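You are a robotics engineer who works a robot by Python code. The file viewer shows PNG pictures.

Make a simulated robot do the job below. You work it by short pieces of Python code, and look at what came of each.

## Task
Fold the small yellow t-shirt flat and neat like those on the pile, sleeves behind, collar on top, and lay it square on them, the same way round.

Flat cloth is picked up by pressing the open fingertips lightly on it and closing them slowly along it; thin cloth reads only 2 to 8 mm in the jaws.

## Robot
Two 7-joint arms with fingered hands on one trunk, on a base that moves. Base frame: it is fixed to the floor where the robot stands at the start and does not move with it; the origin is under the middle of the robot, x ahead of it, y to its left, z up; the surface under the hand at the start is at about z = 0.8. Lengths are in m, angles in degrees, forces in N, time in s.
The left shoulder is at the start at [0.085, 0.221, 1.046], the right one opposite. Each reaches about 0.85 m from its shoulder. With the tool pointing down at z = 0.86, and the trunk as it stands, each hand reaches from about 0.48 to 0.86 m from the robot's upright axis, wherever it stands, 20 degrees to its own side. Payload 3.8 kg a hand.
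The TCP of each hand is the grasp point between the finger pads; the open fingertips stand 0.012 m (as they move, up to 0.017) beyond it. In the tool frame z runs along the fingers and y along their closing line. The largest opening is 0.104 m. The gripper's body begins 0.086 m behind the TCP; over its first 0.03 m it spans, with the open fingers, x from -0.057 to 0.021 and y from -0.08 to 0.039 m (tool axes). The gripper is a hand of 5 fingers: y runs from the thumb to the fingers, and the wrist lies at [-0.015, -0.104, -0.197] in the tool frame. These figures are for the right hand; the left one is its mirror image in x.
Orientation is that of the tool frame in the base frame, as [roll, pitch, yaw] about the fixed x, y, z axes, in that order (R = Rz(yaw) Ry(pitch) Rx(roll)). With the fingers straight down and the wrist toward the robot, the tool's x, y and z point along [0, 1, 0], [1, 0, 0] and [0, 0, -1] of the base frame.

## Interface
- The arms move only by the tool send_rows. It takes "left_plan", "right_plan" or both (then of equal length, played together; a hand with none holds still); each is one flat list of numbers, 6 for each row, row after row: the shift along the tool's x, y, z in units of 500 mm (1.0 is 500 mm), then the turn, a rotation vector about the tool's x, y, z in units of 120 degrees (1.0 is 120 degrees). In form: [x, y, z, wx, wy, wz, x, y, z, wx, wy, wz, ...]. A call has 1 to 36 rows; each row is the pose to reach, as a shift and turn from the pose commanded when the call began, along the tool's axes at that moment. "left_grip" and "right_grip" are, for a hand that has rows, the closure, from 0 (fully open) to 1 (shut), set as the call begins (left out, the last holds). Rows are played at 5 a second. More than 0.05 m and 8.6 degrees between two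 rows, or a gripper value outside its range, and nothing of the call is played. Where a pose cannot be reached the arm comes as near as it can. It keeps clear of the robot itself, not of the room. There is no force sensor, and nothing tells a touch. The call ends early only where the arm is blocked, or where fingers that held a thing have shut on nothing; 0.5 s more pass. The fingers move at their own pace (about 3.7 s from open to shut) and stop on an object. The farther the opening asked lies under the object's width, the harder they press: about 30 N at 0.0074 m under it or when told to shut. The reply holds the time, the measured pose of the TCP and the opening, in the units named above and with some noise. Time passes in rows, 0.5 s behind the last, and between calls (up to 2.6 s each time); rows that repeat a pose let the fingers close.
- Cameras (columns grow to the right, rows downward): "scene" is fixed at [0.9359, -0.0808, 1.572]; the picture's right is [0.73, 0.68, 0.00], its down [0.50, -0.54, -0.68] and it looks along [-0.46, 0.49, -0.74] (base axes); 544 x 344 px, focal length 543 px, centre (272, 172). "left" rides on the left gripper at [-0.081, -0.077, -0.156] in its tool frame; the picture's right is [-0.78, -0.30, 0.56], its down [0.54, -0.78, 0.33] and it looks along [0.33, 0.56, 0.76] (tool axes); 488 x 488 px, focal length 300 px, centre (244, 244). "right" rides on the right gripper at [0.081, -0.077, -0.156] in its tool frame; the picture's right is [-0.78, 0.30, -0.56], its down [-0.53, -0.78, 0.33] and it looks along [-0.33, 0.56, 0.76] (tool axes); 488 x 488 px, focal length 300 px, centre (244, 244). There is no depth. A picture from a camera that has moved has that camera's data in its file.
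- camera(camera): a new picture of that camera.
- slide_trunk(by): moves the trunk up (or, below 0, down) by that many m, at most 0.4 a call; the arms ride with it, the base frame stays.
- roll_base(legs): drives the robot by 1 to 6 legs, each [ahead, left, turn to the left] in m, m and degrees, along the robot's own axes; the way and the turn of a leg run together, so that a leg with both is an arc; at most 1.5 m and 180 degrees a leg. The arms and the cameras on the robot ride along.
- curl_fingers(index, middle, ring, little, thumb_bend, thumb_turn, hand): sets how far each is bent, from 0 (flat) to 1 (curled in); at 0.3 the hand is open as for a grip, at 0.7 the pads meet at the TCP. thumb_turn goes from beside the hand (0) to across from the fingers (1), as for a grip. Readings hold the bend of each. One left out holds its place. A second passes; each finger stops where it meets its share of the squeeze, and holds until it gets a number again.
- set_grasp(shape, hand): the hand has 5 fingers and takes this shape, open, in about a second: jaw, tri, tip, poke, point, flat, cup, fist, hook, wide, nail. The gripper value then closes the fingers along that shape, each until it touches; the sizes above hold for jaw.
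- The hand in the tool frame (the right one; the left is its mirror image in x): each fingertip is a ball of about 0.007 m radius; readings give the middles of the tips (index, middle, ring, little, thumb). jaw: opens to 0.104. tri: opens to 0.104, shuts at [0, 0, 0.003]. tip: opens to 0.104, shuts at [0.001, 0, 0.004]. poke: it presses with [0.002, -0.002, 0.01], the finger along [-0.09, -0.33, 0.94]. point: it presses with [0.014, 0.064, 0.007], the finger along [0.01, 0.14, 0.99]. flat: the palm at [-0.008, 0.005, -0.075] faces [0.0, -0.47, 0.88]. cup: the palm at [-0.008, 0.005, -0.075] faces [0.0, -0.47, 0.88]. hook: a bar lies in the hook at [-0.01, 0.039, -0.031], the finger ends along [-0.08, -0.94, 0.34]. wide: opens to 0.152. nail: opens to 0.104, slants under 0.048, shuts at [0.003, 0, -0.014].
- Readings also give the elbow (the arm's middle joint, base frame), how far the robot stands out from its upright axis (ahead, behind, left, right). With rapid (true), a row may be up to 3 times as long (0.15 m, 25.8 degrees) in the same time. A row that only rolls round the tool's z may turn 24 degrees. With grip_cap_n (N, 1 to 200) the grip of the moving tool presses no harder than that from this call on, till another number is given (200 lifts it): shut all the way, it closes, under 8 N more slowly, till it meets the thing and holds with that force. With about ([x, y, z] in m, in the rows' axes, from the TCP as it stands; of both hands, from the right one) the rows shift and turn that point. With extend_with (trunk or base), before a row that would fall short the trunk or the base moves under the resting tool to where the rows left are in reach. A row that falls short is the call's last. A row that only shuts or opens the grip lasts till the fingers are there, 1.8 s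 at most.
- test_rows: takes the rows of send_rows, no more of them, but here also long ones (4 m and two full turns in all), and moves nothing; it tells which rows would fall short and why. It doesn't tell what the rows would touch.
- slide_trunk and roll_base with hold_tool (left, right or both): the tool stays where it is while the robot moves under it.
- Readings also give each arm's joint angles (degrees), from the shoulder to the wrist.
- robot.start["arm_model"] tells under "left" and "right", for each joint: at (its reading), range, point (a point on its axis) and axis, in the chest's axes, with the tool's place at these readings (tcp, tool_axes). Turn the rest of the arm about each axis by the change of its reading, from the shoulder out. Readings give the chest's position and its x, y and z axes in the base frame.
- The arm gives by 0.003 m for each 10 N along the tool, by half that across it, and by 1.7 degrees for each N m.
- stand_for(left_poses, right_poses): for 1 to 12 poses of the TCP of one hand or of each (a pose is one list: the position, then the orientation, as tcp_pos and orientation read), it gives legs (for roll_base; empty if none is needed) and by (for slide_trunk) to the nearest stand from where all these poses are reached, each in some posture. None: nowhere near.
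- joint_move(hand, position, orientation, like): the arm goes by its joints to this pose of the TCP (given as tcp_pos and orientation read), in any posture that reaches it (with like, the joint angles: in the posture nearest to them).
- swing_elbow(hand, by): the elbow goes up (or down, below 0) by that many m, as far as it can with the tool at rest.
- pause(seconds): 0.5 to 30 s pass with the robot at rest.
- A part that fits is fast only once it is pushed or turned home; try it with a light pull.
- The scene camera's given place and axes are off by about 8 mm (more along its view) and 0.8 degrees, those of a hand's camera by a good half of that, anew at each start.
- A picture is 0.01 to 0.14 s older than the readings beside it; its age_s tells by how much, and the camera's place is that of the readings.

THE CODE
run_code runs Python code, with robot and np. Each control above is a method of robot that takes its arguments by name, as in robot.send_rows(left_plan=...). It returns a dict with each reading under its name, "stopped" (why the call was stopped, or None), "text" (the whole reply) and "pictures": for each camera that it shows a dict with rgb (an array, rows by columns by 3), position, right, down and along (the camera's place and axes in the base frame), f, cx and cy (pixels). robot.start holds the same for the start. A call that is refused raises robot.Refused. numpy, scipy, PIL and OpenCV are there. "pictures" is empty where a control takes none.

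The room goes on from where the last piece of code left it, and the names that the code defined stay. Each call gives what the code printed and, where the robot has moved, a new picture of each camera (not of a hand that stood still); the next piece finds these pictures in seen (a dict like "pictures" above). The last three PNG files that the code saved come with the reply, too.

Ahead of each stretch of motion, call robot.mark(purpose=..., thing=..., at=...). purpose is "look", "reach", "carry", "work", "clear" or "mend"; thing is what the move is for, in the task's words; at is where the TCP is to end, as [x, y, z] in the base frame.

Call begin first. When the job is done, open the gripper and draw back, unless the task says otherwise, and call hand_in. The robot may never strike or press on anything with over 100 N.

Request:
begin()

```text
The code runs in /workdir/runs/start0.
time: 0.0
left_tcp_pos: [0.4039, 0.4424, 1.0668]
left_orientation: [-179.5, 0.2, 89.9]
left_grip_width: 0.1036
left_shape: jaw
left_bend: [0.3, 0.3, 0.3, 0.3, 0.3, 0.97]
left_fingertips: [[-0.0051, 0.0582, 0.0034], [0.0106, 0.0586, 0.0045], [0.0284, 0.0601, 0.0], [0.0433, 0.057, -0.0187], [0.0009, -0.0587, 0.002]]
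left_joint angles: [-30.4, 80.9, 91.1, 114.0, 92.7, -98.4, 15.1]
left_elbow: [0.0728, 0.514, 1.034]
right_tcp_pos: [0.4991, -0.0434, 1.1229]
right_orientation: [179.9, 0.0, 90.1]
right_grip_width: 0.1036
right_shape: jaw
right_bend: [0.3, 0.3, 0.3, 0.3, 0.3, 0.97]
right_fingertips: [[0.0058, 0.0579, 0.0031], [-0.0106, 0.0585, 0.0038], [-0.029, 0.059, 0.0002], [-0.0433, 0.0578, -0.0193], [-0.0001, -0.0585, 0.0019]]
right_joint angles: [139.9, 31.8, -81.8, 100.2, -90.9, 97.0, -111.9]
right_elbow: [0.2999, -0.3499, 1.1991]
trunk travel left (down, up): [-0.136, 0.32]
robot x, y, heading: [0.0011, -0.0015, 0.1]
stands out: [0.58, 0.32, 0.57, 0.42]
chest position: [0.047, -0.0, 1.0563]
chest axes: [[0.9644, -0.0001, -0.2644], [0.0, 1.0, -0.0001], [0.2644, 0.0001, 0.9644]]
at 0 s; pictures: scene, right, left
```

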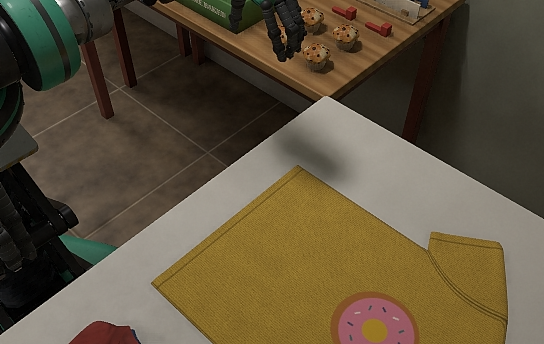

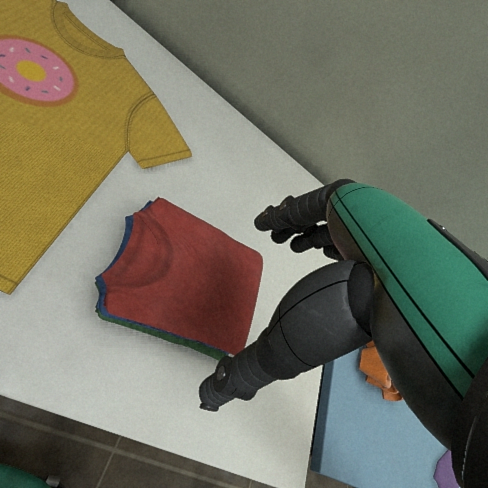

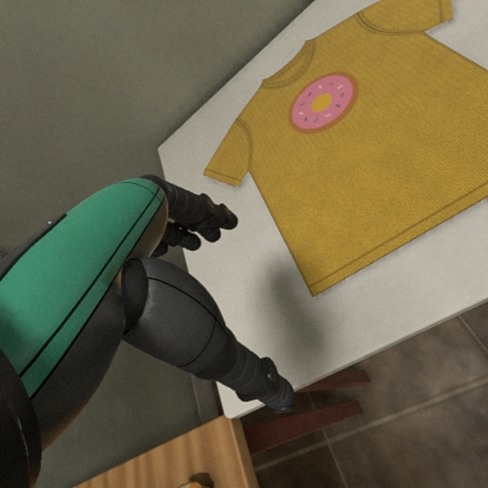

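```python
import cv2, numpy as np, json
from PIL import Image
st=robot.start
print(st.keys())
print(st['text'])
for k,v in st['pictures'].items():
    print(k,{a:(b if a!='rgb' else b.shape) for a,b in v.items()})
print(json.dumps(st['arm_model'],default=lambda x:np.array(x).tolist()))
def proj(p,P):
    P=np.asarray(P,float); d=P-np.array(p['position'])
    z=d@np.array(p['along']); 
    return np.stack([p['cx']+p['f']*(d@np.array(p['right']))/z, p['cy']+p['f']*(d@np.array(p['down']))/z],-1), z
def ray(p,u,v):
    return np.array(p['along'])+np.array(p['right'])*(u-p['cx'])/p['f']+np.array(p['down'])*(v-p['cy'])/p['f']
def bp(p,u,v,z=0.8):
    d=ray(p,u,v); o=np.array(p['position']); return o+d*(z-o[2])/d[2]
def ortho(p,z=0.8,xr=(0.2,1.1),yr=(-0.5,0.8),s=800,grid=True):
    xs=np.arange(xr[1],xr[0],-1/s); ys=np.arange(yr[1],yr[0],-1/s)
    X,Y=np.meshgrid(xs,ys,indexing='ij')
    uv,d=proj(p,np.stack([X,Y,np.full_like(X,z)],-1))
    uv[d<0.01]=-10
    im=cv2.remap(np.ascontiguousarray(p['rgb']).astype(np.uint8),uv[...,0].astype(np.float32),uv[...,1].astype(np.float32),cv2.INTER_CUBIC)
    if grid:
        for x in np.arange(np.ceil(xr[0]*10)/10,xr[1],0.1):
            r=int(round((xr[1]-x)*s)); cv2.line(im,(0,r),(im.shape[1],r),(0,255,255),1); cv2.putText(im,'%.1f'%x,(2,r-2),0,0.4,(255,255,255),1)
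        for y in np.arange(np.ceil(yr[0]*10)/10,yr[1],0.1):
            c=int(round((yr[1]-y)*s)); cv2.line(im,(c,0),(c,im.shape[0]),(0,255,255),1); cv2.putText(im,'%.1f'%y,(c+2,12),0,0.4,(255,255,255),1)
    return im
for k,v in st['pictures'].items():
    Image.fromarray(ortho(v)).save(f'o_{k}.png')
```

```text
dict_keys(['stopped', 'text', 'time', 'left_tcp_pos', 'left_orientation', 'left_grip_width', 'left_shape', 'left_bend', 'left_fingertips', 'left_joint angles', 'left_elbow', 'right_tcp_pos', 'right_orientation', 'right_grip_width', 'right_shape', 'right_bend', 'right_fingertips', 'right_joint angles', 'right_elbow', 'trunk travel left (down, up)', 'robot x, y, heading', 'stands out', 'chest position', 'chest axes', 'pictures', 'arm_model'])
time: 0.0
left_tcp_pos: [0.4039, 0.4424, 1.0668]
left_orientation: [-179.5, 0.2, 89.9]
left_grip_width: 0.1036
left_shape: jaw
left_bend: [0.3, 0.3, 0.3, 0.3, 0.3, 0.97]
left_fingertips: [[-0.0051, 0.0582, 0.0034], [0.0106, 0.0586, 0.0045], [0.0284, 0.0601, 0.0], [0.0433, 0.057, -0.0187], [0.0009, -0.0587, 0.002]]
left_joint angles: [-30.4, 80.9, 91.1, 114.0, 92.7, -98.4, 15.1]
left_elbow: [0.0728, 0.514, 1.034]
right_tcp_pos: [0.4991, -0.0434, 1.1229]
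right_orientation: [179.9, 0.0, 90.1]
right_grip_width: 0.1036
right_shape: jaw
right_bend: [0.3, 0.3, 0.3, 0.3, 0.3, 0.97]
right_fingertips: [[0.0058, 0.0579, 0.0031], [-0.0106, 0.0585, 0.0038], [-0.029, 0.059, 0.0002], [-0.0433, 0.0578, -0.0193], [-0.0001, -0.0585, 0.0019]]
right_joint angles: [139.9, 31.8, -81.8, 100.2, -90.9, 97.0, -111.9]
right_elbow: [0.2999, -0.3499, 1.1991]
trunk travel left (down, up): [-0.136, 0.32]
robot x, y, heading: [0.0011, -0.0015, 0.1]
stands out: [0.58, 0.32, 0.57, 0.42]
chest position: [0.047, -0.0, 1.0563]
chest axes: [[0.9644, -0.0001, -0.2644], [0.0, 1.0, -0.0001], [0.2644, 0.0001, 0.9644]]
scene {'position': array([ 0.9359, -0.0808,  1.572 ]), 'right': array([0.73  , 0.6835, 0.    ]), 'down': array([ 0.5038, -0.5381, -0.6757]), 'along': array([-0.4619,  0.4933, -0.7371]), 'f': 543.3, 'cx': 272.0, 'cy': 172.0, 'age_s': 0.043, 'rgb': (344, 544, 3)}
right {'position': array([0.4224, 0.0386, 1.2785]), 'right': array([ 0.2968, -0.7746,  0.5584]), 'down': array([-0.7747, -0.5373, -0.3334]), 'along': array([ 0.5583, -0.3337, -0.7596]), 'f': 300.5, 'cx': 244.0, 'cy': 244.0, 'age_s': 0.017, 'rgb': (488, 488, 3)}
left {'position': array([0.3277, 0.3617, 1.2225]), 'right': array([-0.3018, -0.7788, -0.5499]), 'down': array([-0.7792,  0.5338, -0.3284]), 'along': array([ 0.5493,  0.3294, -0.768 ]), 'f': 300.5, 'cx': 244.0, 'cy': 244.0, 'age_s': 0.039, 'rgb': (488, 488, 3)}
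{"left": {"at": [-30.37, 80.91, 91.05, 113.97, 92.7, -98.45, 15.13], "range": [[-66.0, 170.0], [-23.0, 147.0], [-147.0, 147.0], [2.0, 144.0], [-164.0, 164.0], [-115.0, 115.0], [-172.0, 172.0]], "point": [[0.0397, 0.152, 0.0002], [0.0397, 0.221, 0.0002], [0.0327, 0.3075, -0.0117], [0.0306, 0.514, -0.0141], [0.084, 0.5156, 0.081], [0.1897, 0.4583, 0.2688], [0.2329, 0.4581, 0.2349]], "axis": [[0.0, -1.0, -0.0001], [0.8629, 0.0001, -0.5053], [0.0799, -0.9875, 0.1362], [0.872, 0.003, -0.4896], [-0.4738, 0.2569, -0.8423], [-0.1642, -0.9655, -0.2021], [-0.7862, 0.0043, 0.6179]], "slides": [false, false, false, false, false, false, false], "tcp": [0.3411, 0.4424, 0.105], "tool_axes": [[0.0031, 1.0, -0.0031], [0.9667, -0.0021, 0.256], [0.256, -0.0038, -0.9667]]}, "right": {"at": [139.86, 31.78, -81.83, 100.21, -90.95, 97.04, -111.86], "range": [[-66.0, 170.0], [-23.0, 147.0], [-147.0, 147.0], [2.0, 144.0], [-164.0, 164.0], [-115.0, 115.0], [-172.0, 172.0]], "point": [[0.0397, -0.1522, 0.0002], [0.0397, -0.2212, 0.0002], [0.0877, -0.2674, 0.0571], [0.2064, -0.3501, 0.2045], [0.2368, -0.2643, 0.2645], [0.265, -0.0588, 0.3464], [0.3086, -0.0588, 0.3129]], "axis": [[0.0, -1.0, -0.0001], [0.7646, 0.0001, -0.6445], [0.5479, -0.5267, 0.6499], [-0.8051, -0.1209, 0.5807], [0.1265, 0.9214, 0.3673], [-0.5661, 0.3712, -0.7361], [0.7929, 0.0011, -0.6093]], "slides": [false, false, false, false, false, false, false], "tcp": [0.4182, -0.0436, 0.1842], "tool_axes": [[-0.0016, 1.0, -0.0003], [0.9638, 0.0016, 0.2666], [0.2666, 0.0001, -0.9638]]}}
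at 0 s; pictures: o_scene.png, o_right.png, o_left.png
```

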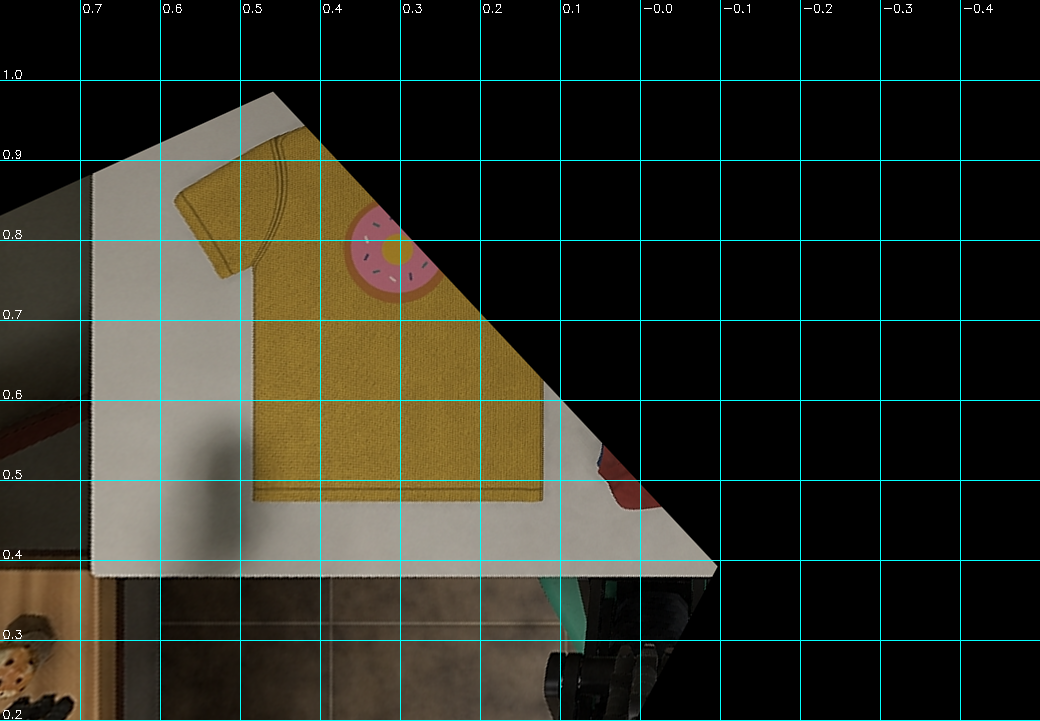

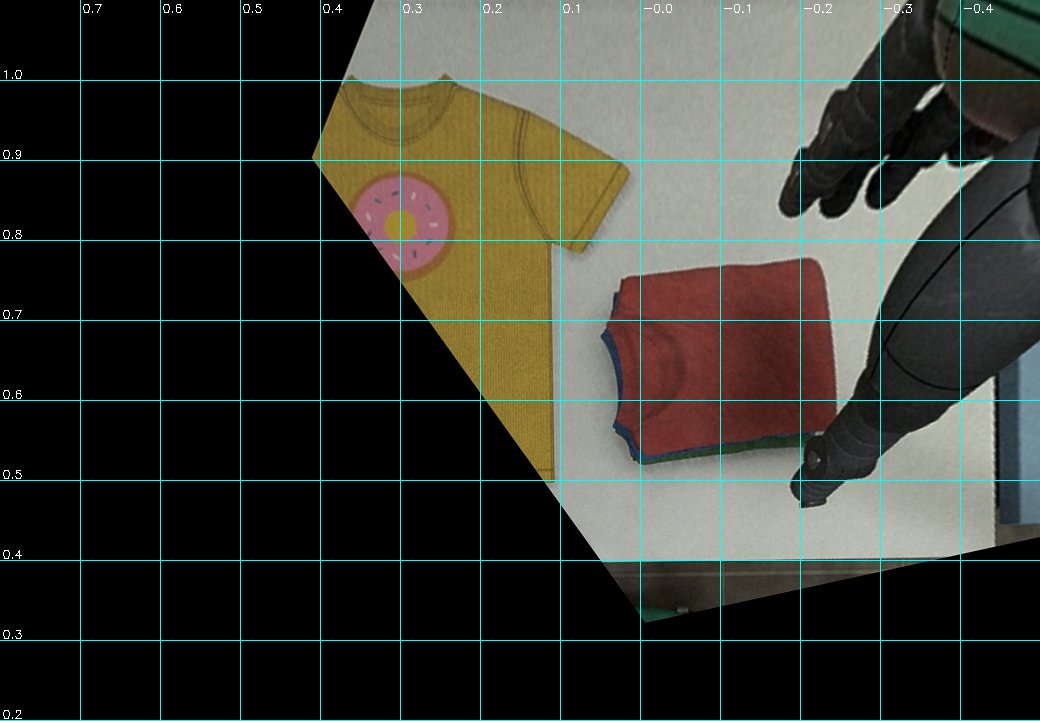

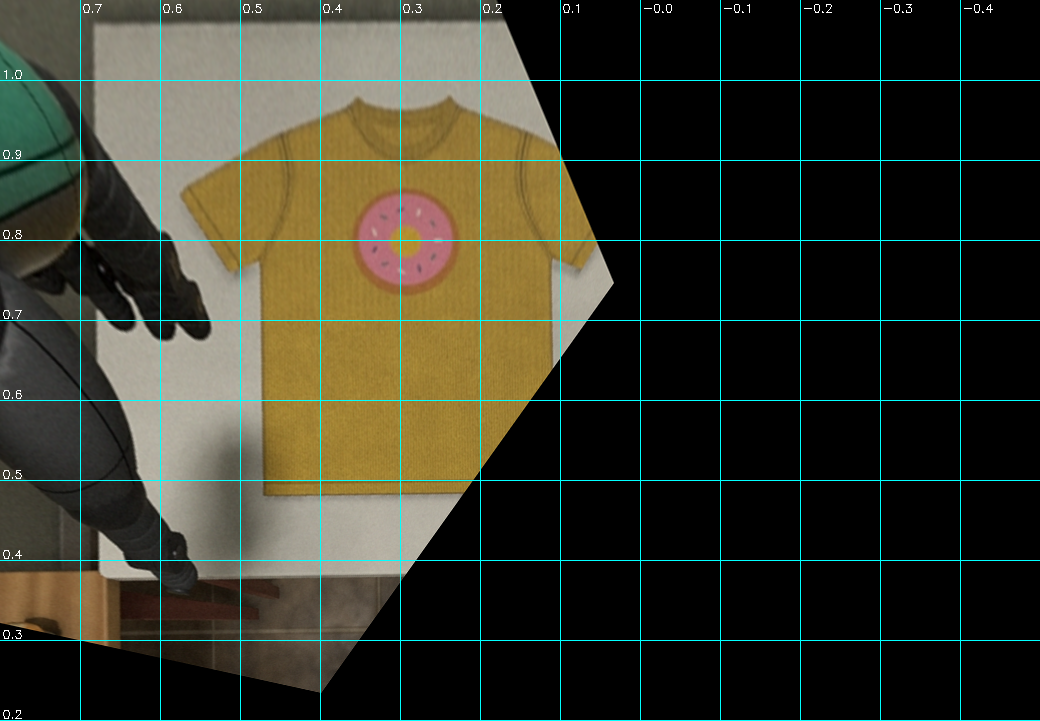

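```python
import time,os
print(os.cpu_count())
def zoom(p,box,k,name,gain=1.0):
    im=p['rgb'][box[1]:box[3],box[0]:box[2]].astype(np.float32)*gain
    im=cv2.resize(np.clip(im,0,255).astype(np.uint8),None,fx=k,fy=k,interpolation=cv2.INTER_CUBIC)
    Image.fromarray(im).save(name)
P0=st['pictures']
zoom(P0['right'],(70,170,290,390),5,'z1.png',1.5)
zoom(P0['left'],(188,0,488,310),4,'z2.png',1.3)
zoom(P0['scene'],(0,0,544,344),2.5,'z3.png',1.6)
```

```text
2
at 0 s; pictures: z1.png, z2.png, z3.png
```

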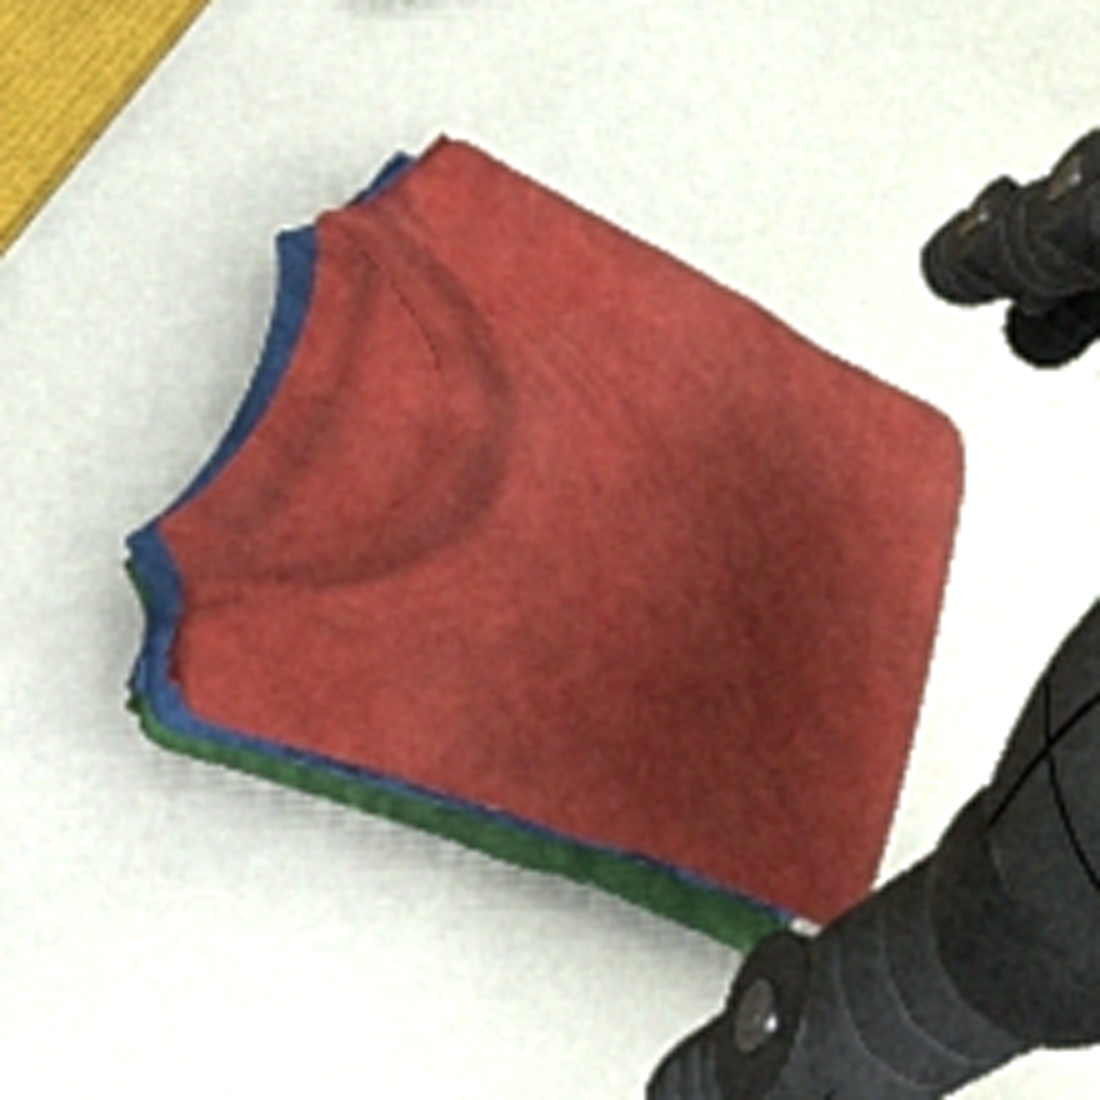

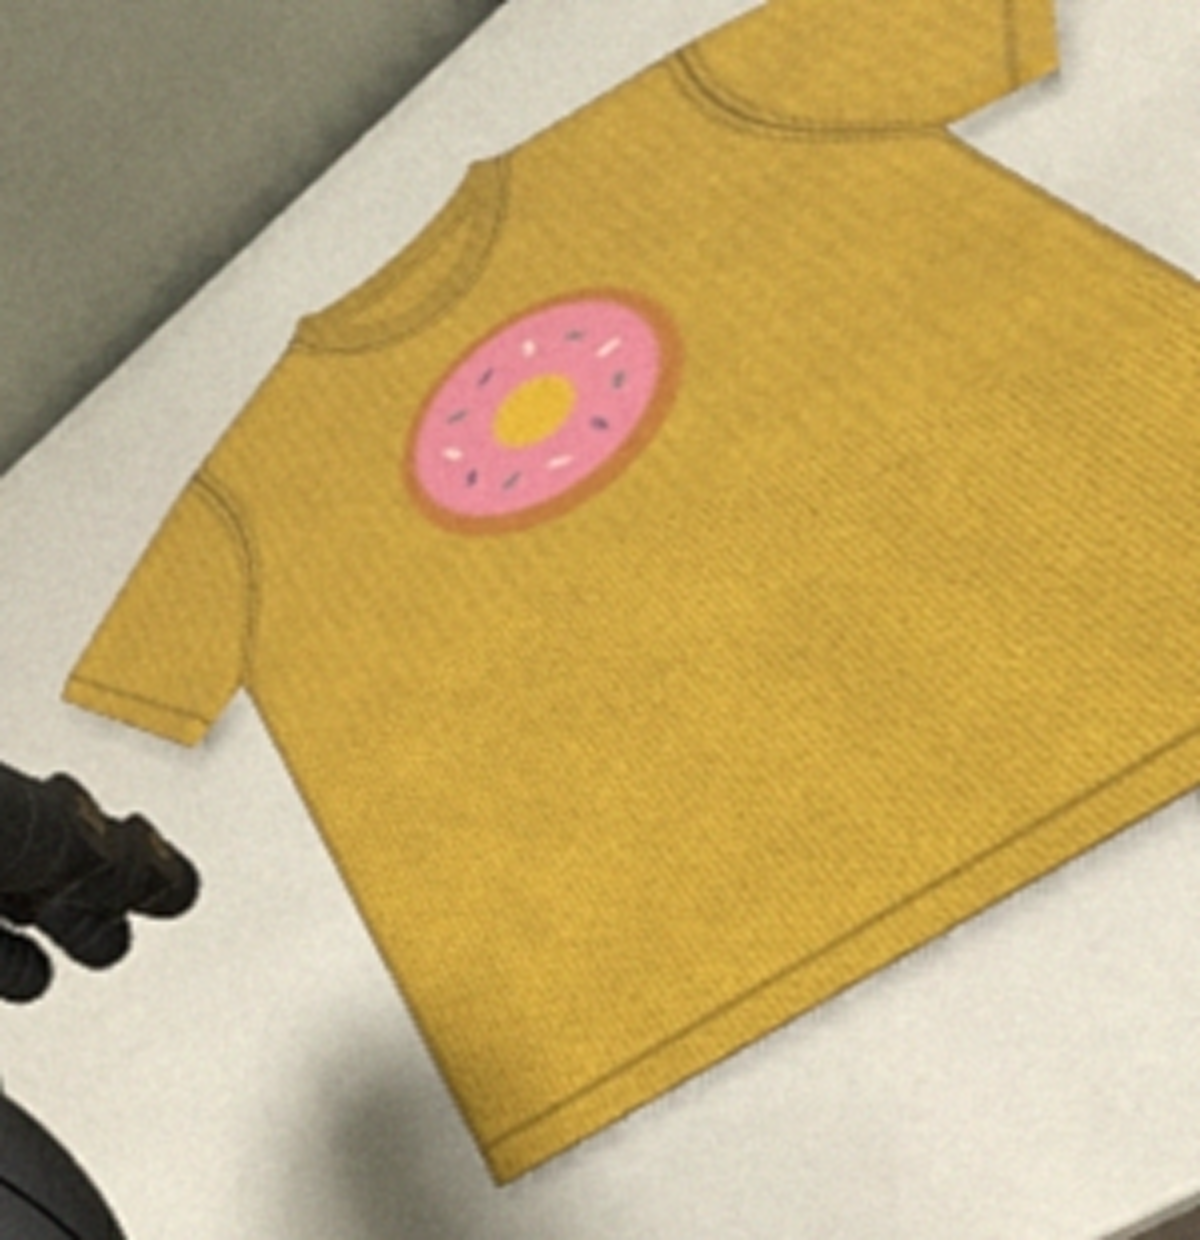

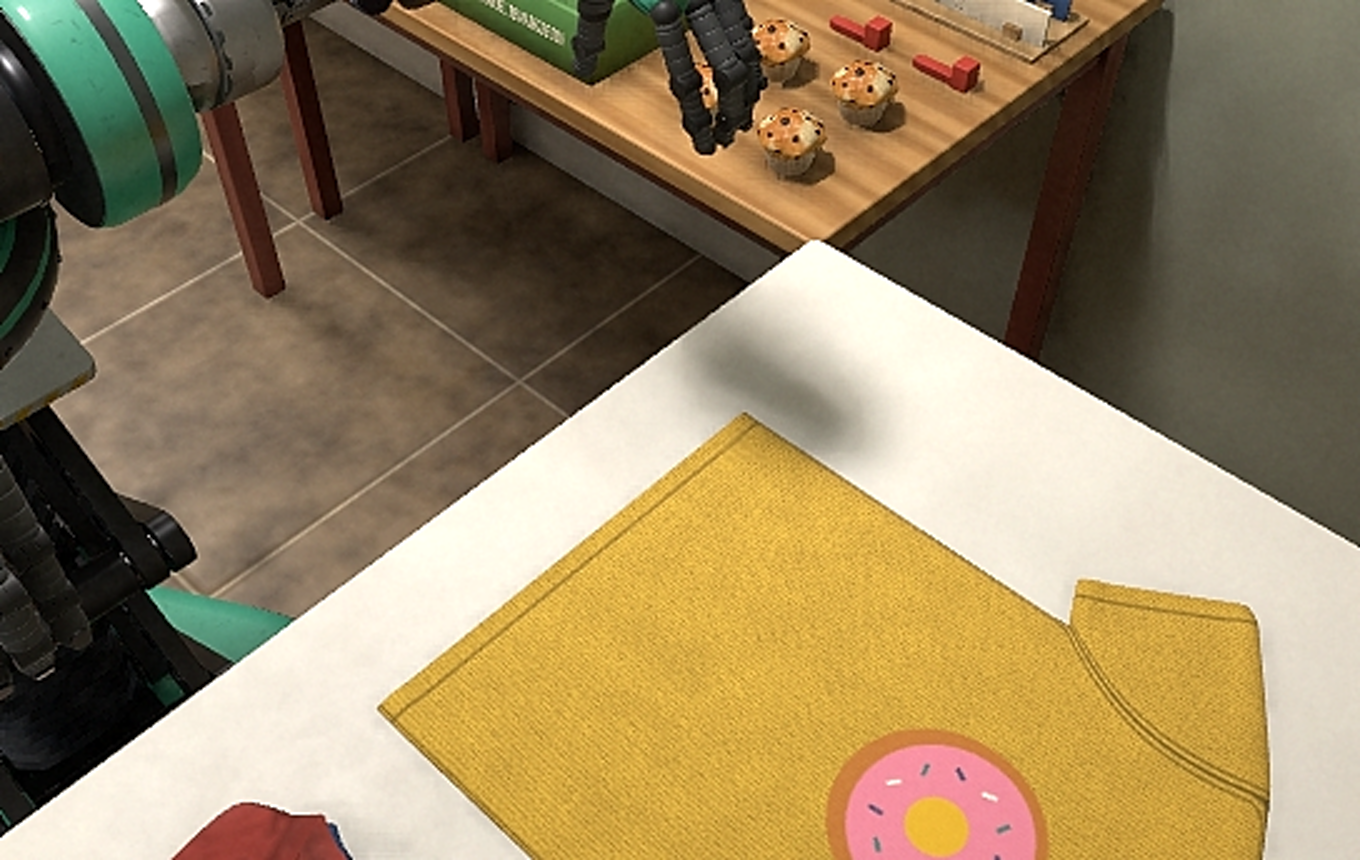

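```python
from scipy.spatial.transform import Rotation as Ro
from scipy.optimize import least_squares
def tri(obs):
    A=np.zeros((3,3));b=np.zeros(3)
    for p,u,v in obs:
        d=ray(p,u,v);d/=np.linalg.norm(d);M=np.eye(3)-np.outer(d,d);A+=M;b+=M@np.array(p['position'])
    X=np.linalg.solve(A,b)
    return X.round(4),[ (proj(p,X)[0]-[u,v]).round(1) for p,u,v in obs]
S,Rr,L=P0['scene'],P0['right'],P0['left']
print('donut',tri([(S,374.5,330.5),(Rr,31,70),(L,321,102.5)]))
print('hemL',tri([(S,298,165),(L,312.5,296)]))
print('hemR',tri([(S,151,283.5),(Rr,10,294)]))
print('armpitL',tri([(S,428,250),(L,249,171)]))
print('sleeveL',tri([(S,501,242),(L,203.5,174)]))
print('tablecorner',tri([(S,326,95.5),(L,226,419)]))
print('armpitR',tri([(Rr,128,151),(L,425,31)]))
print('collarR',tri([(Rr,122,49),(L,306,40.5)]))
print('collarL',tri([(Rr,65,2),(L,263,80)]))
print('red corner',tri([(S,130,325),(Rr,104.5,305)]))
def RT(yaw,tiltx=0,tilty=0):
    # fingers down, wrist toward robot, yawed; then tilts about base x and base y
    R0=np.array([[0,1,0],[1,0,0],[0,0,-1.]]).T
    return Ro.from_euler('y',tilty,degrees=True).as_matrix()@Ro.from_euler('x',tiltx,degrees=True).as_matrix()@Ro.from_euler('z',yaw,degrees=True).as_matrix()@R0
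def eul(R): return Ro.from_matrix(R).as_euler('xyz',degrees=True)
def pose(p,R): return [float(x) for x in list(p)+list(eul(R))]
for ty in (0,-15,-30):
    lp=[pose(p,RT(-90,0,ty)) for p in [(0.925,0.40,0.815),(0.925,0.19,0.815),(0.925,0.25,1.0),(0.925,0.35,1.0)]]
    rp=[pose(p,RT(90,0,0)) for p in [(0.51,0.40,0.815),(0.51,0.19,0.815),(0.51,0.25,1.0),(0.51,0.35,1.0)]]
    r=robot.stand_for(left_poses=lp,right_poses=rp)
    print(ty,r if r is None else r.get('text',r))
```

```text
donut (array([0.7949, 0.2937, 0.8139]), [array([0.3, 2.6]), array([-5.8,  3. ]), array([-2. , -4.4])])
hemL (array([0.4808, 0.4724, 0.8088]), [array([-2.2,  1.1]), array([-3.3, -0.1])])
hemR (array([0.4945, 0.1087, 0.8306]), [array([-3.1,  2.2]), array([-4.2, -3. ])])
armpitL (array([0.7698, 0.4772, 0.8054]), [array([-1.9,  1.4]), array([-2. ,  0.1])])
sleeveL (array([0.8523, 0.5754, 0.806 ]), [array([-1.9,  1.7]), array([-1.9,  0. ])])
tablecorner (array([0.3812, 0.6823, 0.7971]), [array([-1.4,  1.3]), array([-2.8,  0.2])])
armpitR (array([0.7881, 0.108 , 0.7994]), [array([-1.3,  4.3]), array([-3.9, -3. ])])
collarR (array([0.9937, 0.2383, 0.8   ]), [array([-1.1,  4.5]), array([-3. , -2.8])])
collarL (array([0.9913, 0.3563, 0.8005]), [array([-0.9,  5.6]), array([-3.2, -2.9])])
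red corner (array([0.5324, 0.0259, 0.851 ]), [array([-14.3,   6.7]), array([-11.6, -11.6])])
0 legs: None
by: None
-15 legs: [[0.225, 0.225, 0.0], [0.0, 0.0, -15.0]]
by: 0.0
-30 legs: [[0.225, 0.225, 0.0], [0.0, 0.0, -15.0]]
by: 0.0
at 0 s; pictures: scene
```

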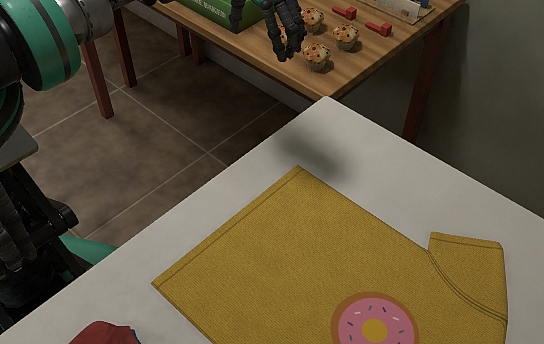

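```python
AM=st['arm_model']
def fk(side,q,full=False):
    m=AM[side]; R=np.eye(3); t=np.zeros(3); pts=[]
    for i in range(7):
        a=np.array(m['axis'][i]);a=a/np.linalg.norm(a); p=np.array(m['point'][i])
        pts.append(R@p+t)
        Ri=Ro.from_rotvec(a*np.radians(q[i]-m['at'][i])).as_matrix()
        t=t+R@(p-Ri@p); R=R@Ri
    T=R@np.array(m['tool_axes']).T; P=R@np.array(m['tcp'])+t
    return (P,T,np.array(pts)) if full else (P,T)
C0=np.array(st['chest position']); CR0=np.array(st['chest axes']).T
for s in ('left','right'):
    P,T,pts=fk(s,AM[s]['at'],True); print(C0+CR0@P,eul(CR0@T)); print((C0+pts@CR0.T).round(3))
def chest(base,dz=0):
    Rz=Ro.from_euler('z',base[2],degrees=True).as_matrix()
    return np.array([base[0],base[1],dz])+Rz@C0, Rz@CR0
def ik(side,p,R,base,q0=None,dz=0,w=1e-4):
    c,cr=chest(base,dz); m=AM[side]; rg=np.array(m['range'])
    q0=np.array(m['at'] if q0 is None else q0,float)
    def res(q):
        P,T=fk(side,q)
        return np.r_[c+cr@P-p,0.2*Ro.from_matrix(cr@T@R.T).as_rotvec(),w*np.radians(q-q0)*10]
    r=least_squares(res,np.clip(q0,rg[:,0]+3.1,rg[:,1]-3.1),bounds=(rg[:,0]+3,rg[:,1]-3),x_scale=50)
    P,T,pts=fk(side,r.x,True)
    return r.x,np.linalg.norm(r.fun[:6]),c+pts@cr.T
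for x in (0.8,0.85,0.9,0.95,1.0,1.05,1.1,1.2):
    r=robot.stand_for(left_poses=[pose((x,0.3,0.82),RT(0))])
    print(x,r.get('legs'),r.get('by'))
for x in (0.75,0.8,0.85,0.9,0.95,1.0):
    r=robot.stand_for(left_poses=[pose((x,0.15,0.82),RT(0))],right_poses=[pose((x,-0.15,0.82),RT(0))])
    print(x,r.get('legs'),r.get('by'))
```

```text
[0.40371884 0.44237639 1.06733092] [-179.50125596    0.22489212   89.87661918]
[[0.085 0.152 1.046]
 [0.085 0.221 1.046]
 [0.075 0.307 1.036]
 [0.073 0.514 1.035]
 [0.149 0.516 1.112]
 [0.301 0.458 1.265]
 [0.334 0.458 1.221]]
[ 0.49901456 -0.0436234   1.12337476] [ 1.79869350e+02 -2.05994284e-04  9.00903157e+01]
[[ 0.085 -0.152  1.046]
 [ 0.085 -0.221  1.046]
 [ 0.147 -0.267  1.088]
 [ 0.3   -0.35   1.199]
 [ 0.345 -0.264  1.249]
 [ 0.394 -0.059  1.32 ]
 [ 0.427 -0.059  1.276]]
0.8 [[0.15, 0.0, 0.0]] 0.0
0.85 [[0.15, 0.0, 0.0]] -0.1
0.9 [[0.225, 0.0, 0.0]] 0.0
0.95 [[0.225, 0.0, 0.0], [0.0, 0.0, -15.0]] 0.0
1.0 [[0.225, 0.075, 0.0], [0.0, 0.0, -30.0]] 0.0
1.05 [[0.225, 0.225, 0.0], [0.0, 0.0, -60.0]] 0.0
1.1 [[0.225, 0.225, 0.0], [0.0, 0.0, -60.0]] 0.0
1.2 [[0.675, 0.9, 0.0], [0.0, 0.0, -90.0]] -0.1
0.75 [[0.075, 0.0, 0.0]] 0.0
0.8 [[0.15, 0.0, 0.0]] 0.0
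0.85 [[0.15, 0.0, 0.0]] -0.1
0.9 [[0.225, 0.0, 0.0]] 0.0
0.95 [[0.225, 0.0, 0.0]] 0.0
1.0 [[0.225, 0.0, 0.0]] 0.0
at 0 s; pictures: scene
```

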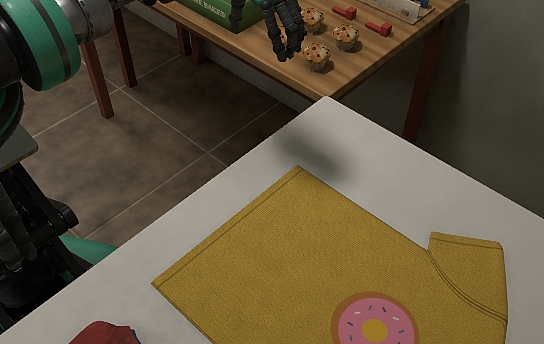

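```python
def sidepaths(x):
    z=0.815
    return [((x,0.395,z),0),((x,0.365,z),0),((x,0.22,z+0.165),0),((x,0.29,z+0.09),-20),((x,0.39,z+0.01),-30),((x,0.43,z+0.06),-30),
            ((x,0.191,z),0),((x,0.22,z),0),((x,0.37,z+0.165),0),((x,0.30,z+0.09),20),((x,0.2,z+0.01),30),((x,0.16,z+0.06),30)]
def margin(side,q):
    rg=np.array(AM[side]['range']); return np.minimum(q-rg[:,0],rg[:,1]-q)
def chk(side,path,base,yaw,ty,dz=0,verbose=False,q=None):
    errs=[];mm=[]
    for p,tx in path:
        q,e,pts=ik(side,np.array(p),RT(yaw,tx,ty),base,q,dz); errs.append(e); mm.append(margin(side,q).min())
        if verbose: print(p,tx,q.round(0),round(e,4),'elbow',pts[3].round(2),'wrist',pts[5].round(2))
    return np.round(np.array(errs)*1000).astype(int),np.round(mm).astype(int)
for base in [(0.21,0.225,-15),(0.21,0.225,0),(0.21,0.15,-15),(0.21,0.25,-25)]:
    print(base)
    for ty in (0,-10):
        print(' L',ty,*chk('left',sidepaths(0.925),base,-90,ty))
    print(' R',*chk('right',sidepaths(0.51),base,90,0))
chk('left',sidepaths(0.925),(0.21,0.225,-15),-90,0,verbose=True)
chk('right',sidepaths(0.51),(0.21,0.225,-15),90,0,verbose=True)
```

```text
(0.21, 0.225, -15)
 L 0 [ 0  0 23  6 56 43 34 23  0 16 72 90] [3 3 3 3 3 3 3 3 5 3 3 3]
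 L -10 [ 0  0  4  0 49 36 15  3  0  0 55 73] [ 3  3  3  3  3  3  3  3 15  3  3  3]
 R [ 4  5 33 16 22 45 29 24 13 20  0  0] [3 3 3 3 3 3 3 3 3 3 3 3]
(0.21, 0.225, 0)
 L 0 [ 58  64 107  63  85  73 128 114  61  99 163 181] [3 3 3 3 3 3 3 3 3 3 3 3]
 L -10 [ 36  43  89  47  77  64 113  98  40  78 148 166] [3 3 3 3 3 3 3 3 3 3 3 3]
 R [ 0  0  6  0  0  0 36 17  0  6 26 72] [13 12  3  5  3  3  3  3  3  3  3  3]
(0.21, 0.15, -15)
 L 0 [ 3  0  4  7 61 51  9  3  0  0 39 54] [3 3 3 3 3 3 3 3 4 3 3 3]
 L -10 [ 0  0  0  0 54 43  0  0  0  0 19 35] [ 3  4  8  3  3  3  6  7 18  8  3  3]
 R [ 6  4 20 14 68 94 16 12 13  6  0  0] [ 3  3  3  3  3  3  3  3  3  3 12  7]
(0.21, 0.25, -25)
 L 0 [ 0  0  0  0 38 25  0  0  0  0 28 46] [ 3  3  9  4  3  3  4  5 22  9  3  3]
 L -10 [ 0  0  0  0 32 18  0  0  0  0 10 29] [ 3  3 16  3  3  3 10 11 28 15  3  3]
 R [20 21 57 37 45 66  0  0 20  0  0  0] [3 3 3 3 3 3 4 4 3 3 3 3]
(0.925, 0.395, 0.815) 0 [-63. 137.  52.  44. 156. -73. -90.] 0.0001 elbow [0.62 0.53 1.08] wrist [0.94 0.5  1.01]
(0.925, 0.365, 0.815) 0 [-63. 139.  52.  46. 156. -70. -87.] 0.0 elbow [0.62 0.52 1.08] wrist [0.94 0.47 1.01]
(0.925, 0.22, 0.98) 0 [-62. 144.  90.  54. 124. -76. -56.] 0.0234 elbow [0.63 0.49 1.1 ] wrist [0.91 0.34 1.17]
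(0.925, 0.29, 0.9049999999999999) -20 [-63. 136.  68.  51. 161. -70. -83.] 0.0055 elbow [0.62 0.53 1.08] wrist [0.93 0.45 1.06]
(0.925, 0.39, 0.825) -30 [-63. 120.  62.  63. 161. -64. -93.] 0.0563 elbow [0.57 0.6  1.07] wrist [0.89 0.55 1.  ]
(0.925, 0.43, 0.875) -30 [-63. 120.  67.  54. 161. -75. -93.] 0.0434 elbow [0.57 0.6  1.07] wrist [0.9  0.59 1.04]
(0.925, 0.191, 0.815) 0 [-63. 144.  62.  64. 143. -49. -67.] 0.0338 elbow [0.63 0.5  1.08] wrist [0.9  0.32 1.01]
(0.925, 0.22, 0.815) 0 [-63. 144.  61.  60. 145. -54. -70.] 0.0232 elbow [0.63 0.5  1.08] wrist [0.91 0.34 1.01]
(0.925, 0.37, 0.98) 0 [-52. 142.  62.  36. 147. -89. -77.] 0.0 elbow [0.62 0.51 1.13] wrist [0.94 0.47 1.18]
(0.925, 0.3, 0.9049999999999999) 20 [-63. 144.  82.  54. 112. -82. -57.] 0.0162 elbow [0.63 0.49 1.09] wrist [0.92 0.34 1.12]
(0.925, 0.2, 0.825) 30 [-63. 144.  72.  73. 106. -62. -42.] 0.0721 elbow [0.63 0.5  1.09] wrist [0.86 0.27 1.05]
(0.925, 0.16, 0.875) 30 [-63. 144.  79.  75. 103. -65. -38.] 0.0898 elbow [0.63 0.49 1.09] wrist [0.85 0.25 1.09]
(0.51, 0.395, 0.815) 0 [ 117.   -6. -102.  107.  -90.   38. -169.] 0.0039 elbow [ 0.52 -0.03  1.1 ] wrist [0.52 0.29 1.01]
(0.51, 0.365, 0.815) 0 [ 119.   -0. -104.  113.  -90.   36. -169.] 0.0051 elbow [ 0.52 -0.05  1.11] wrist [0.52 0.26 1.01]
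(0.51, 0.22, 0.98) 0 [  87.   13.  -49.  128.  -90.   95. -169.] 0.0328 elbow [ 0.5  -0.13  0.97] wrist [0.5  0.13 1.18]
(0.51, 0.29, 0.9049999999999999) -20 [ 105.    0.  -76.  113.  -90.   87. -169.] 0.0159 elbow [ 0.52 -0.06  1.05] wrist [0.51 0.26 1.13]
(0.51, 0.39, 0.825) -30 [ 108.  -20.  -91.   92.  -91.   78. -169.] 0.0222 elbow [0.52 0.04 1.06] wrist [0.51 0.37 1.05]
(0.51, 0.43, 0.875) -30 [ 118.  -20.  -88.   91.  -83.   72. -169.] 0.045 elbow [0.52 0.05 1.11] wrist [0.51 0.38 1.1 ]
(0.51, 0.191, 0.815) 0 [ 154.   15. -136.  139.  -90.    1. -169.] 0.0291 elbow [ 0.42 -0.12  1.25] wrist [0.49 0.09 1.  ]
(0.51, 0.22, 0.815) 0 [ 144.   18. -126.  135.  -90.   13. -169.] 0.024 elbow [ 0.44 -0.14  1.21] wrist [0.49 0.12 1.01]
(0.51, 0.37, 0.98) 0 [ 106.   -3.  -69.  108.  -90.   74. -169.] 0.0127 elbow [ 0.53 -0.04  1.06] wrist [0.51 0.27 1.18]
(0.51, 0.3, 0.9049999999999999) 20 [ 129.   25. -107.  133.  -90.   14. -169.] 0.02 elbow [ 0.46 -0.17  1.15] wrist [0.5  0.14 1.05]
(0.51, 0.2, 0.825) 30 [ 139.   32. -144.  132. -133.  -26. -147.] 0.0 elbow [ 0.42 -0.2   1.17] wrist [0.53 0.01 0.94]
(0.51, 0.16, 0.875) 30 [ 147.   46. -144.  135. -160.  -30. -118.] 0.0 elbow [ 0.36 -0.25  1.17] wrist [ 0.53 -0.03  0.99]
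at 0 s; pictures: none, as the robot has not moved
```

```python
def rotm(a,th):
    K=np.array([[0,-a[2],a[1]],[a[2],0,-a[0]],[-a[1],a[0],0]]); return np.eye(3)+np.sin(th)*K+(1-np.cos(th))*K@K
MD={s:dict(ax=np.array(AM[s]['axis'])/np.linalg.norm(AM[s]['axis'],axis=1)[:,None],pt=np.array(AM[s]['point']),at=np.array(AM[s]['at']),rg=np.array(AM[s]['range']),tcp=np.array(AM[s]['tcp']),T=Ro.from_matrix(np.array(AM[s]['tool_axes']).T).as_matrix()) for s in ('left','right')}
def fkb(side,Q):
    m=MD[side]; n=len(Q); R=np.tile(np.eye(3),(n,1,1)); t=np.zeros((n,3)); pts=[];axs=[]
    for i in range(7):
        a=m['ax'][i];p=m['pt'][i]; pts.append(R@p+t); axs.append(R@a)
        K=np.array([[0,-a[2],a[1]],[a[2],0,-a[0]],[-a[1],a[0],0]]); th=np.radians(Q[:,i]-m['at'][i])[:,None,None]
        Ri=np.eye(3)+np.sin(th)*K+(1-np.cos(th))*(K@K)
        t=t+np.einsum('nij,nj->ni',R,p-Ri@p); R=R@Ri
    return R@m['tcp']+t,R@m['T'],np.stack(pts,1),np.stack(axs,1)
def ikb(side,p,R,base,Q,dz=0,it=40,mg=4):
    c,cr=chest(base,dz); p=cr.T@(np.array(p)-c); R=cr.T@R; rg=MD[side]['rg']; lo=rg[:,0]+mg; hi=rg[:,1]-mg; mid=rg.mean(1); half=(hi-lo)/2
    Q=np.clip(np.array(Q,float),lo,hi)
    for k in range(it):
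        P,T,pts,axs=fkb(side,Q)
        e=np.concatenate([p-P,0.25*Ro.from_matrix(R@T.transpose(0,2,1)).as_rotvec()],1)
        J=np.concatenate([np.cross(axs,P[:,None]-pts),0.25*axs],2).transpose(0,2,1)
        g=np.einsum('nij,ni->nj',J,e)
        W=np.where(((Q<=lo+1e-6)&(g<0))|((Q>=hi-1e-6)&(g>0)),0.,1.)
        J=J*W[:,None,:]
        Jp=J.transpose(0,2,1)@np.linalg.inv(J@J.transpose(0,2,1)+2e-4*np.eye(6))
        u=(Q-mid)/half; z=-0.08*u**7*(k<it-6)
        dq=np.einsum('nij,nj->ni',Jp,e-np.einsum('nij,nj->ni',J,z))+z
        dq*=np.minimum(1,0.35/np.maximum(np.abs(dq).max(1),1e-9))[:,None]
        Q=np.clip(Q+np.degrees(dq),lo,hi)
    P,T,pts,axs=fkb(side,Q)
    e=np.linalg.norm(np.concatenate([p-P,0.25*Ro.from_matrix(R@T.transpose(0,2,1)).as_rotvec()],1),axis=1)
    return Q,e,c+pts@cr.T
rng=np.random.default_rng(0)
def search(side,poses,base,dz=0,n=60,show=1,Q0=None):
    rg=MD[side]['rg']; Q=rng.uniform(rg[:,0],rg[:,1],(n,7)) if Q0 is None else np.atleast_2d(Q0)
    Q,e,_=ikb(side,*poses[0],base,Q,dz,it=50); E=[];Qs=[];El=[]
    for p,R in poses:
        Q,e,pts=ikb(side,p,R,base,Q,dz,it=16); E.append(e);Qs.append(Q);El.append(pts)
    E=np.array(E).T;Qs=np.array(Qs).transpose(1,0,2);El=np.array(El).transpose(1,0,2,3)
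    M=np.minimum(Qs-rg[:,0],rg[:,1]-Qs).min(2)
    sc=E.sum(1)-1e-4*M.min(1)-1e-4*M.mean(1); o=np.argsort(sc); out=[]
    for i in o:
        if all(np.abs(Qs[i,0]-Qs[j,0]).max()>70 for j in out):
            out.append(i)
            if len(out)>=show: break
    for i in out: print('  ',side,Qs[i,0].round(0),'err',(E[i]*1000).round().astype(int),'mg',M[i].min().round(0),M[i].mean().round(0),'elb',El[i,0,3].round(2),'minz',El[i,:,3,2].min().round(2))
    return Qs[out],El[out]
def SP(x,yaw,ty): return [(p,RT(yaw,tx,ty)) for p,tx in sidepaths(x)]
t0=time.time()
for base in [(0.21,0.225,-15),(0.21,0.225,0),(0.21,0.225,15),(0.21,0.25,-30)]:
    print(base)
    for side,x,yaw,ty in [('left',0.925,-90,0),('left',0.925,-90,-15),('left',0.925,90,-15),('right',0.51,90,0),('right',0.51,-90,0),('right',0.925,90,-15),('left',0.51,-90,0)]:
        print(' ',x,yaw,ty,end=''); search(side,SP(x,yaw,ty),base)
print(time.time()-t0)
```

```text
(0.21, 0.225, -15)
  0.925 -90 0   left [ 94.  45. -71.  44. -67.  84. 101.] err [ 0  0  0  0  0  3  0  0  0  0  7 22] mg 4.0 24.0 elb [0.61 0.54 1.01] minz 0.99
  0.925 -90 -15   left [101.  60. -89.  68. -59.  61.  99.] err [0 0 0 0 0 0 0 0 0 0 0 0] mg 32.0 44.0 elb [0.58 0.6  1.03] minz 0.99
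  0.925 90 -15   left [ 112.   40. -108.   75.   65.  -99.  145.] err [ 0  0  0  0  0  0  0  0  0  0 41 56] mg 4.0 15.0 elb [0.63 0.51 1.07] minz 1.0
  0.51 90 0   right [ 98.  -4. -92. 106.  79. -54.   6.] err [ 0  0  0  0 41 51  0  0  0  0  0  0] mg 4.0 15.0 elb [ 0.53 -0.04  1.01] minz 0.94
  0.51 -90 0   right [103. -19. -92.  94. -86. 111.  12.] err [104  82   0  80 188 213   0   0 101   0   0   0] mg 4.0 8.0 elb [0.52 0.04 1.03] minz 1.03
  0.925 90 -15   right [ 96. -19. -80.  34. -84.  45. 118.] err [ 96  81  75  75 138 159  30  63  87  48  55  48] mg 4.0 6.0 elb [0.52 0.04 1.01] minz 0.97
  0.51 -90 0   left [ 66. 118. -70. 140. 135. -53. -75.] err [55 62 25 68  7  0 41 52 36 46  0  0] mg 4.0 5.0 elb [0.34 0.7  1.13] minz 0.98
(0.21, 0.225, 0)
  0.925 -90 0   left [102.   8. -92.   7. -50.  87.  87.] err [22 20 39 22 35 36 33 26 27 30 53 73] mg 4.0 8.0 elb [0.59 0.46 1.03] minz 1.0
  0.925 -90 -15   left [103.  29. -92.  44. -54.  65.  92.] err [ 0  0  0  0 36 13  0  0  0  0 14 27] mg 4.0 24.0 elb [0.57 0.56 1.03] minz 1.0
  0.925 90 -15   left [  75.   -6.  -23.   50.  -24. -106.  105.] err [  0   0  33   0   0   0  39  28   0  80  95 115] mg 4.0 10.0 elb [0.56 0.4  0.93] minz 0.93
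  0.51 90 0   right [ 86.  12. -82. 119.  66. -66.  14.] err [ 0  0  0  0  0  0 17  9  0  4 14 24] mg 4.0 12.0 elb [ 0.57 -0.03  0.95] minz 0.95
  0.51 -90 0   right [111. -19. -97.  87. -75. 111.  16.] err [ 41  20   0  32 132 157   0   0  18   0   0  12] mg 4.0 8.0 elb [0.56 0.13 1.07] minz 1.07
  0.925 90 -15   right [ 104.  -19. -110.   15.  -42.   51.  107.] err [29 22  0 17 69 92  0  0 29  0  0  0] mg 4.0 15.0 elb [0.56 0.13 1.03] minz 0.99
  0.51 -90 0   left [ 93.  90. -87. 140. 114. -59. -50.] err [24 27  0 30  0  0  0  6  3  0  0  0] mg 4.0 8.0 elb [0.32 0.74 1.04] minz 0.98
(0.21, 0.225, 15)
  0.925 -90 0   left [100. -10. -51.   6. -96.  85.  88.] err [ 72  72  80  70  74  76  77  73  72  83 105 125] mg 4.0 5.0 elb [0.53 0.46 1.04] minz 1.01
  0.925 -90 -15   left [ 88. -12.  -1.  26.  34. -85. -97.] err [31 30 44 41 60 63 41 36 37 32 71 88] mg 4.0 11.0 elb [0.52 0.47 0.99] minz 0.97
  0.925 90 -15   left [101. -19. -90.  20.  47. -88. 121.] err [ 21  29 103  27   0   0 112  98  38  92 169 186] mg 4.0 6.0 elb [0.52 0.41 1.02] minz 0.97
  0.51 90 0   right [ 89.  31. -84. 131.  63. -64.  26.] err [ 0  0 28  0  0  0 62 55  0 51 49 58] mg 4.0 11.0 elb [ 0.63 -0.02  0.98] minz 0.98
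  0.51 -90 0   right [ 125.  -16. -110.   88.  -56.  102.   19.] err [  0   0   0   0  75 101   0   0   0   0  41  57] mg 4.0 8.0 elb [0.57 0.2  1.13] minz 1.13
  0.925 90 -15   right [ 79.  -7. -12.  43.  34. -77. -66.] err [ 0  0  0  0 20 41  0  0  0  0  0  0] mg 4.0 27.0 elb [0.6  0.14 0.94] minz 0.91
  0.51 -90 0   left [ 80.  65. -71. 135. 104. -65. -42.] err [0 0 0 0 0 0 0 0 0 0 0 0] mg 8.0 16.0 elb [0.3  0.74 0.99] minz 0.93
(0.21, 0.25, -30)
  0.925 -90 0   left [ 112.   74. -105.   65.  -48.   72.  102.] err [0 0 0 0 0 0 0 0 0 0 0 0] mg 24.0 37.0 elb [0.62 0.58 1.05] minz 1.02
  0.925 -90 -15   left [ 83.  85. -71.  83. -60.  59. 102.] err [0 0 0 0 0 0 0 0 0 0 0 0] mg 25.0 41.0 elb [0.58 0.62 1.03] minz 1.0
  0.925 90 -15   left [ 58.  -9.  32.  90. -67. -99.  74.] err [ 0  0 10  0  0  0  0  0  0  0 13 21] mg 4.0 8.0 elb [0.57 0.27 0.85] minz 0.85
  0.51 90 0   right [ 128.  -19. -105.   99.  -60.   29.  163.] err [ 0  0  0  0 82 91  0  0  0  0  0  0] mg 4.0 17.0 elb [ 0.45 -0.    1.14] minz 0.99
  0.51 -90 0   right [  94.  -19.  -90.   99.   77. -111.  168.] err [144 123   0 110 226 252  66  34  99  10   0   0] mg 4.0 6.0 elb [ 0.46 -0.01  1.  ] minz 1.0
  0.925 90 -15   right [ 93. -19. -84.  47.  92. -38. -57.] err [172 147  95 141 259 262  85  91 149 104  97 113] mg 4.0 4.0 elb [ 0.46 -0.01  0.99] minz 0.98
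  0.51 -90 0   left [ 84. 140. -95. 140. 137. -61. -86.] err [76 88 55 99 19  7 76 87 62 81 19  0] mg 4.0 4.0 elb [0.33 0.68 1.12] minz 0.82
5.112189769744873
at 0 s; pictures: none, as the robot has not moved
```

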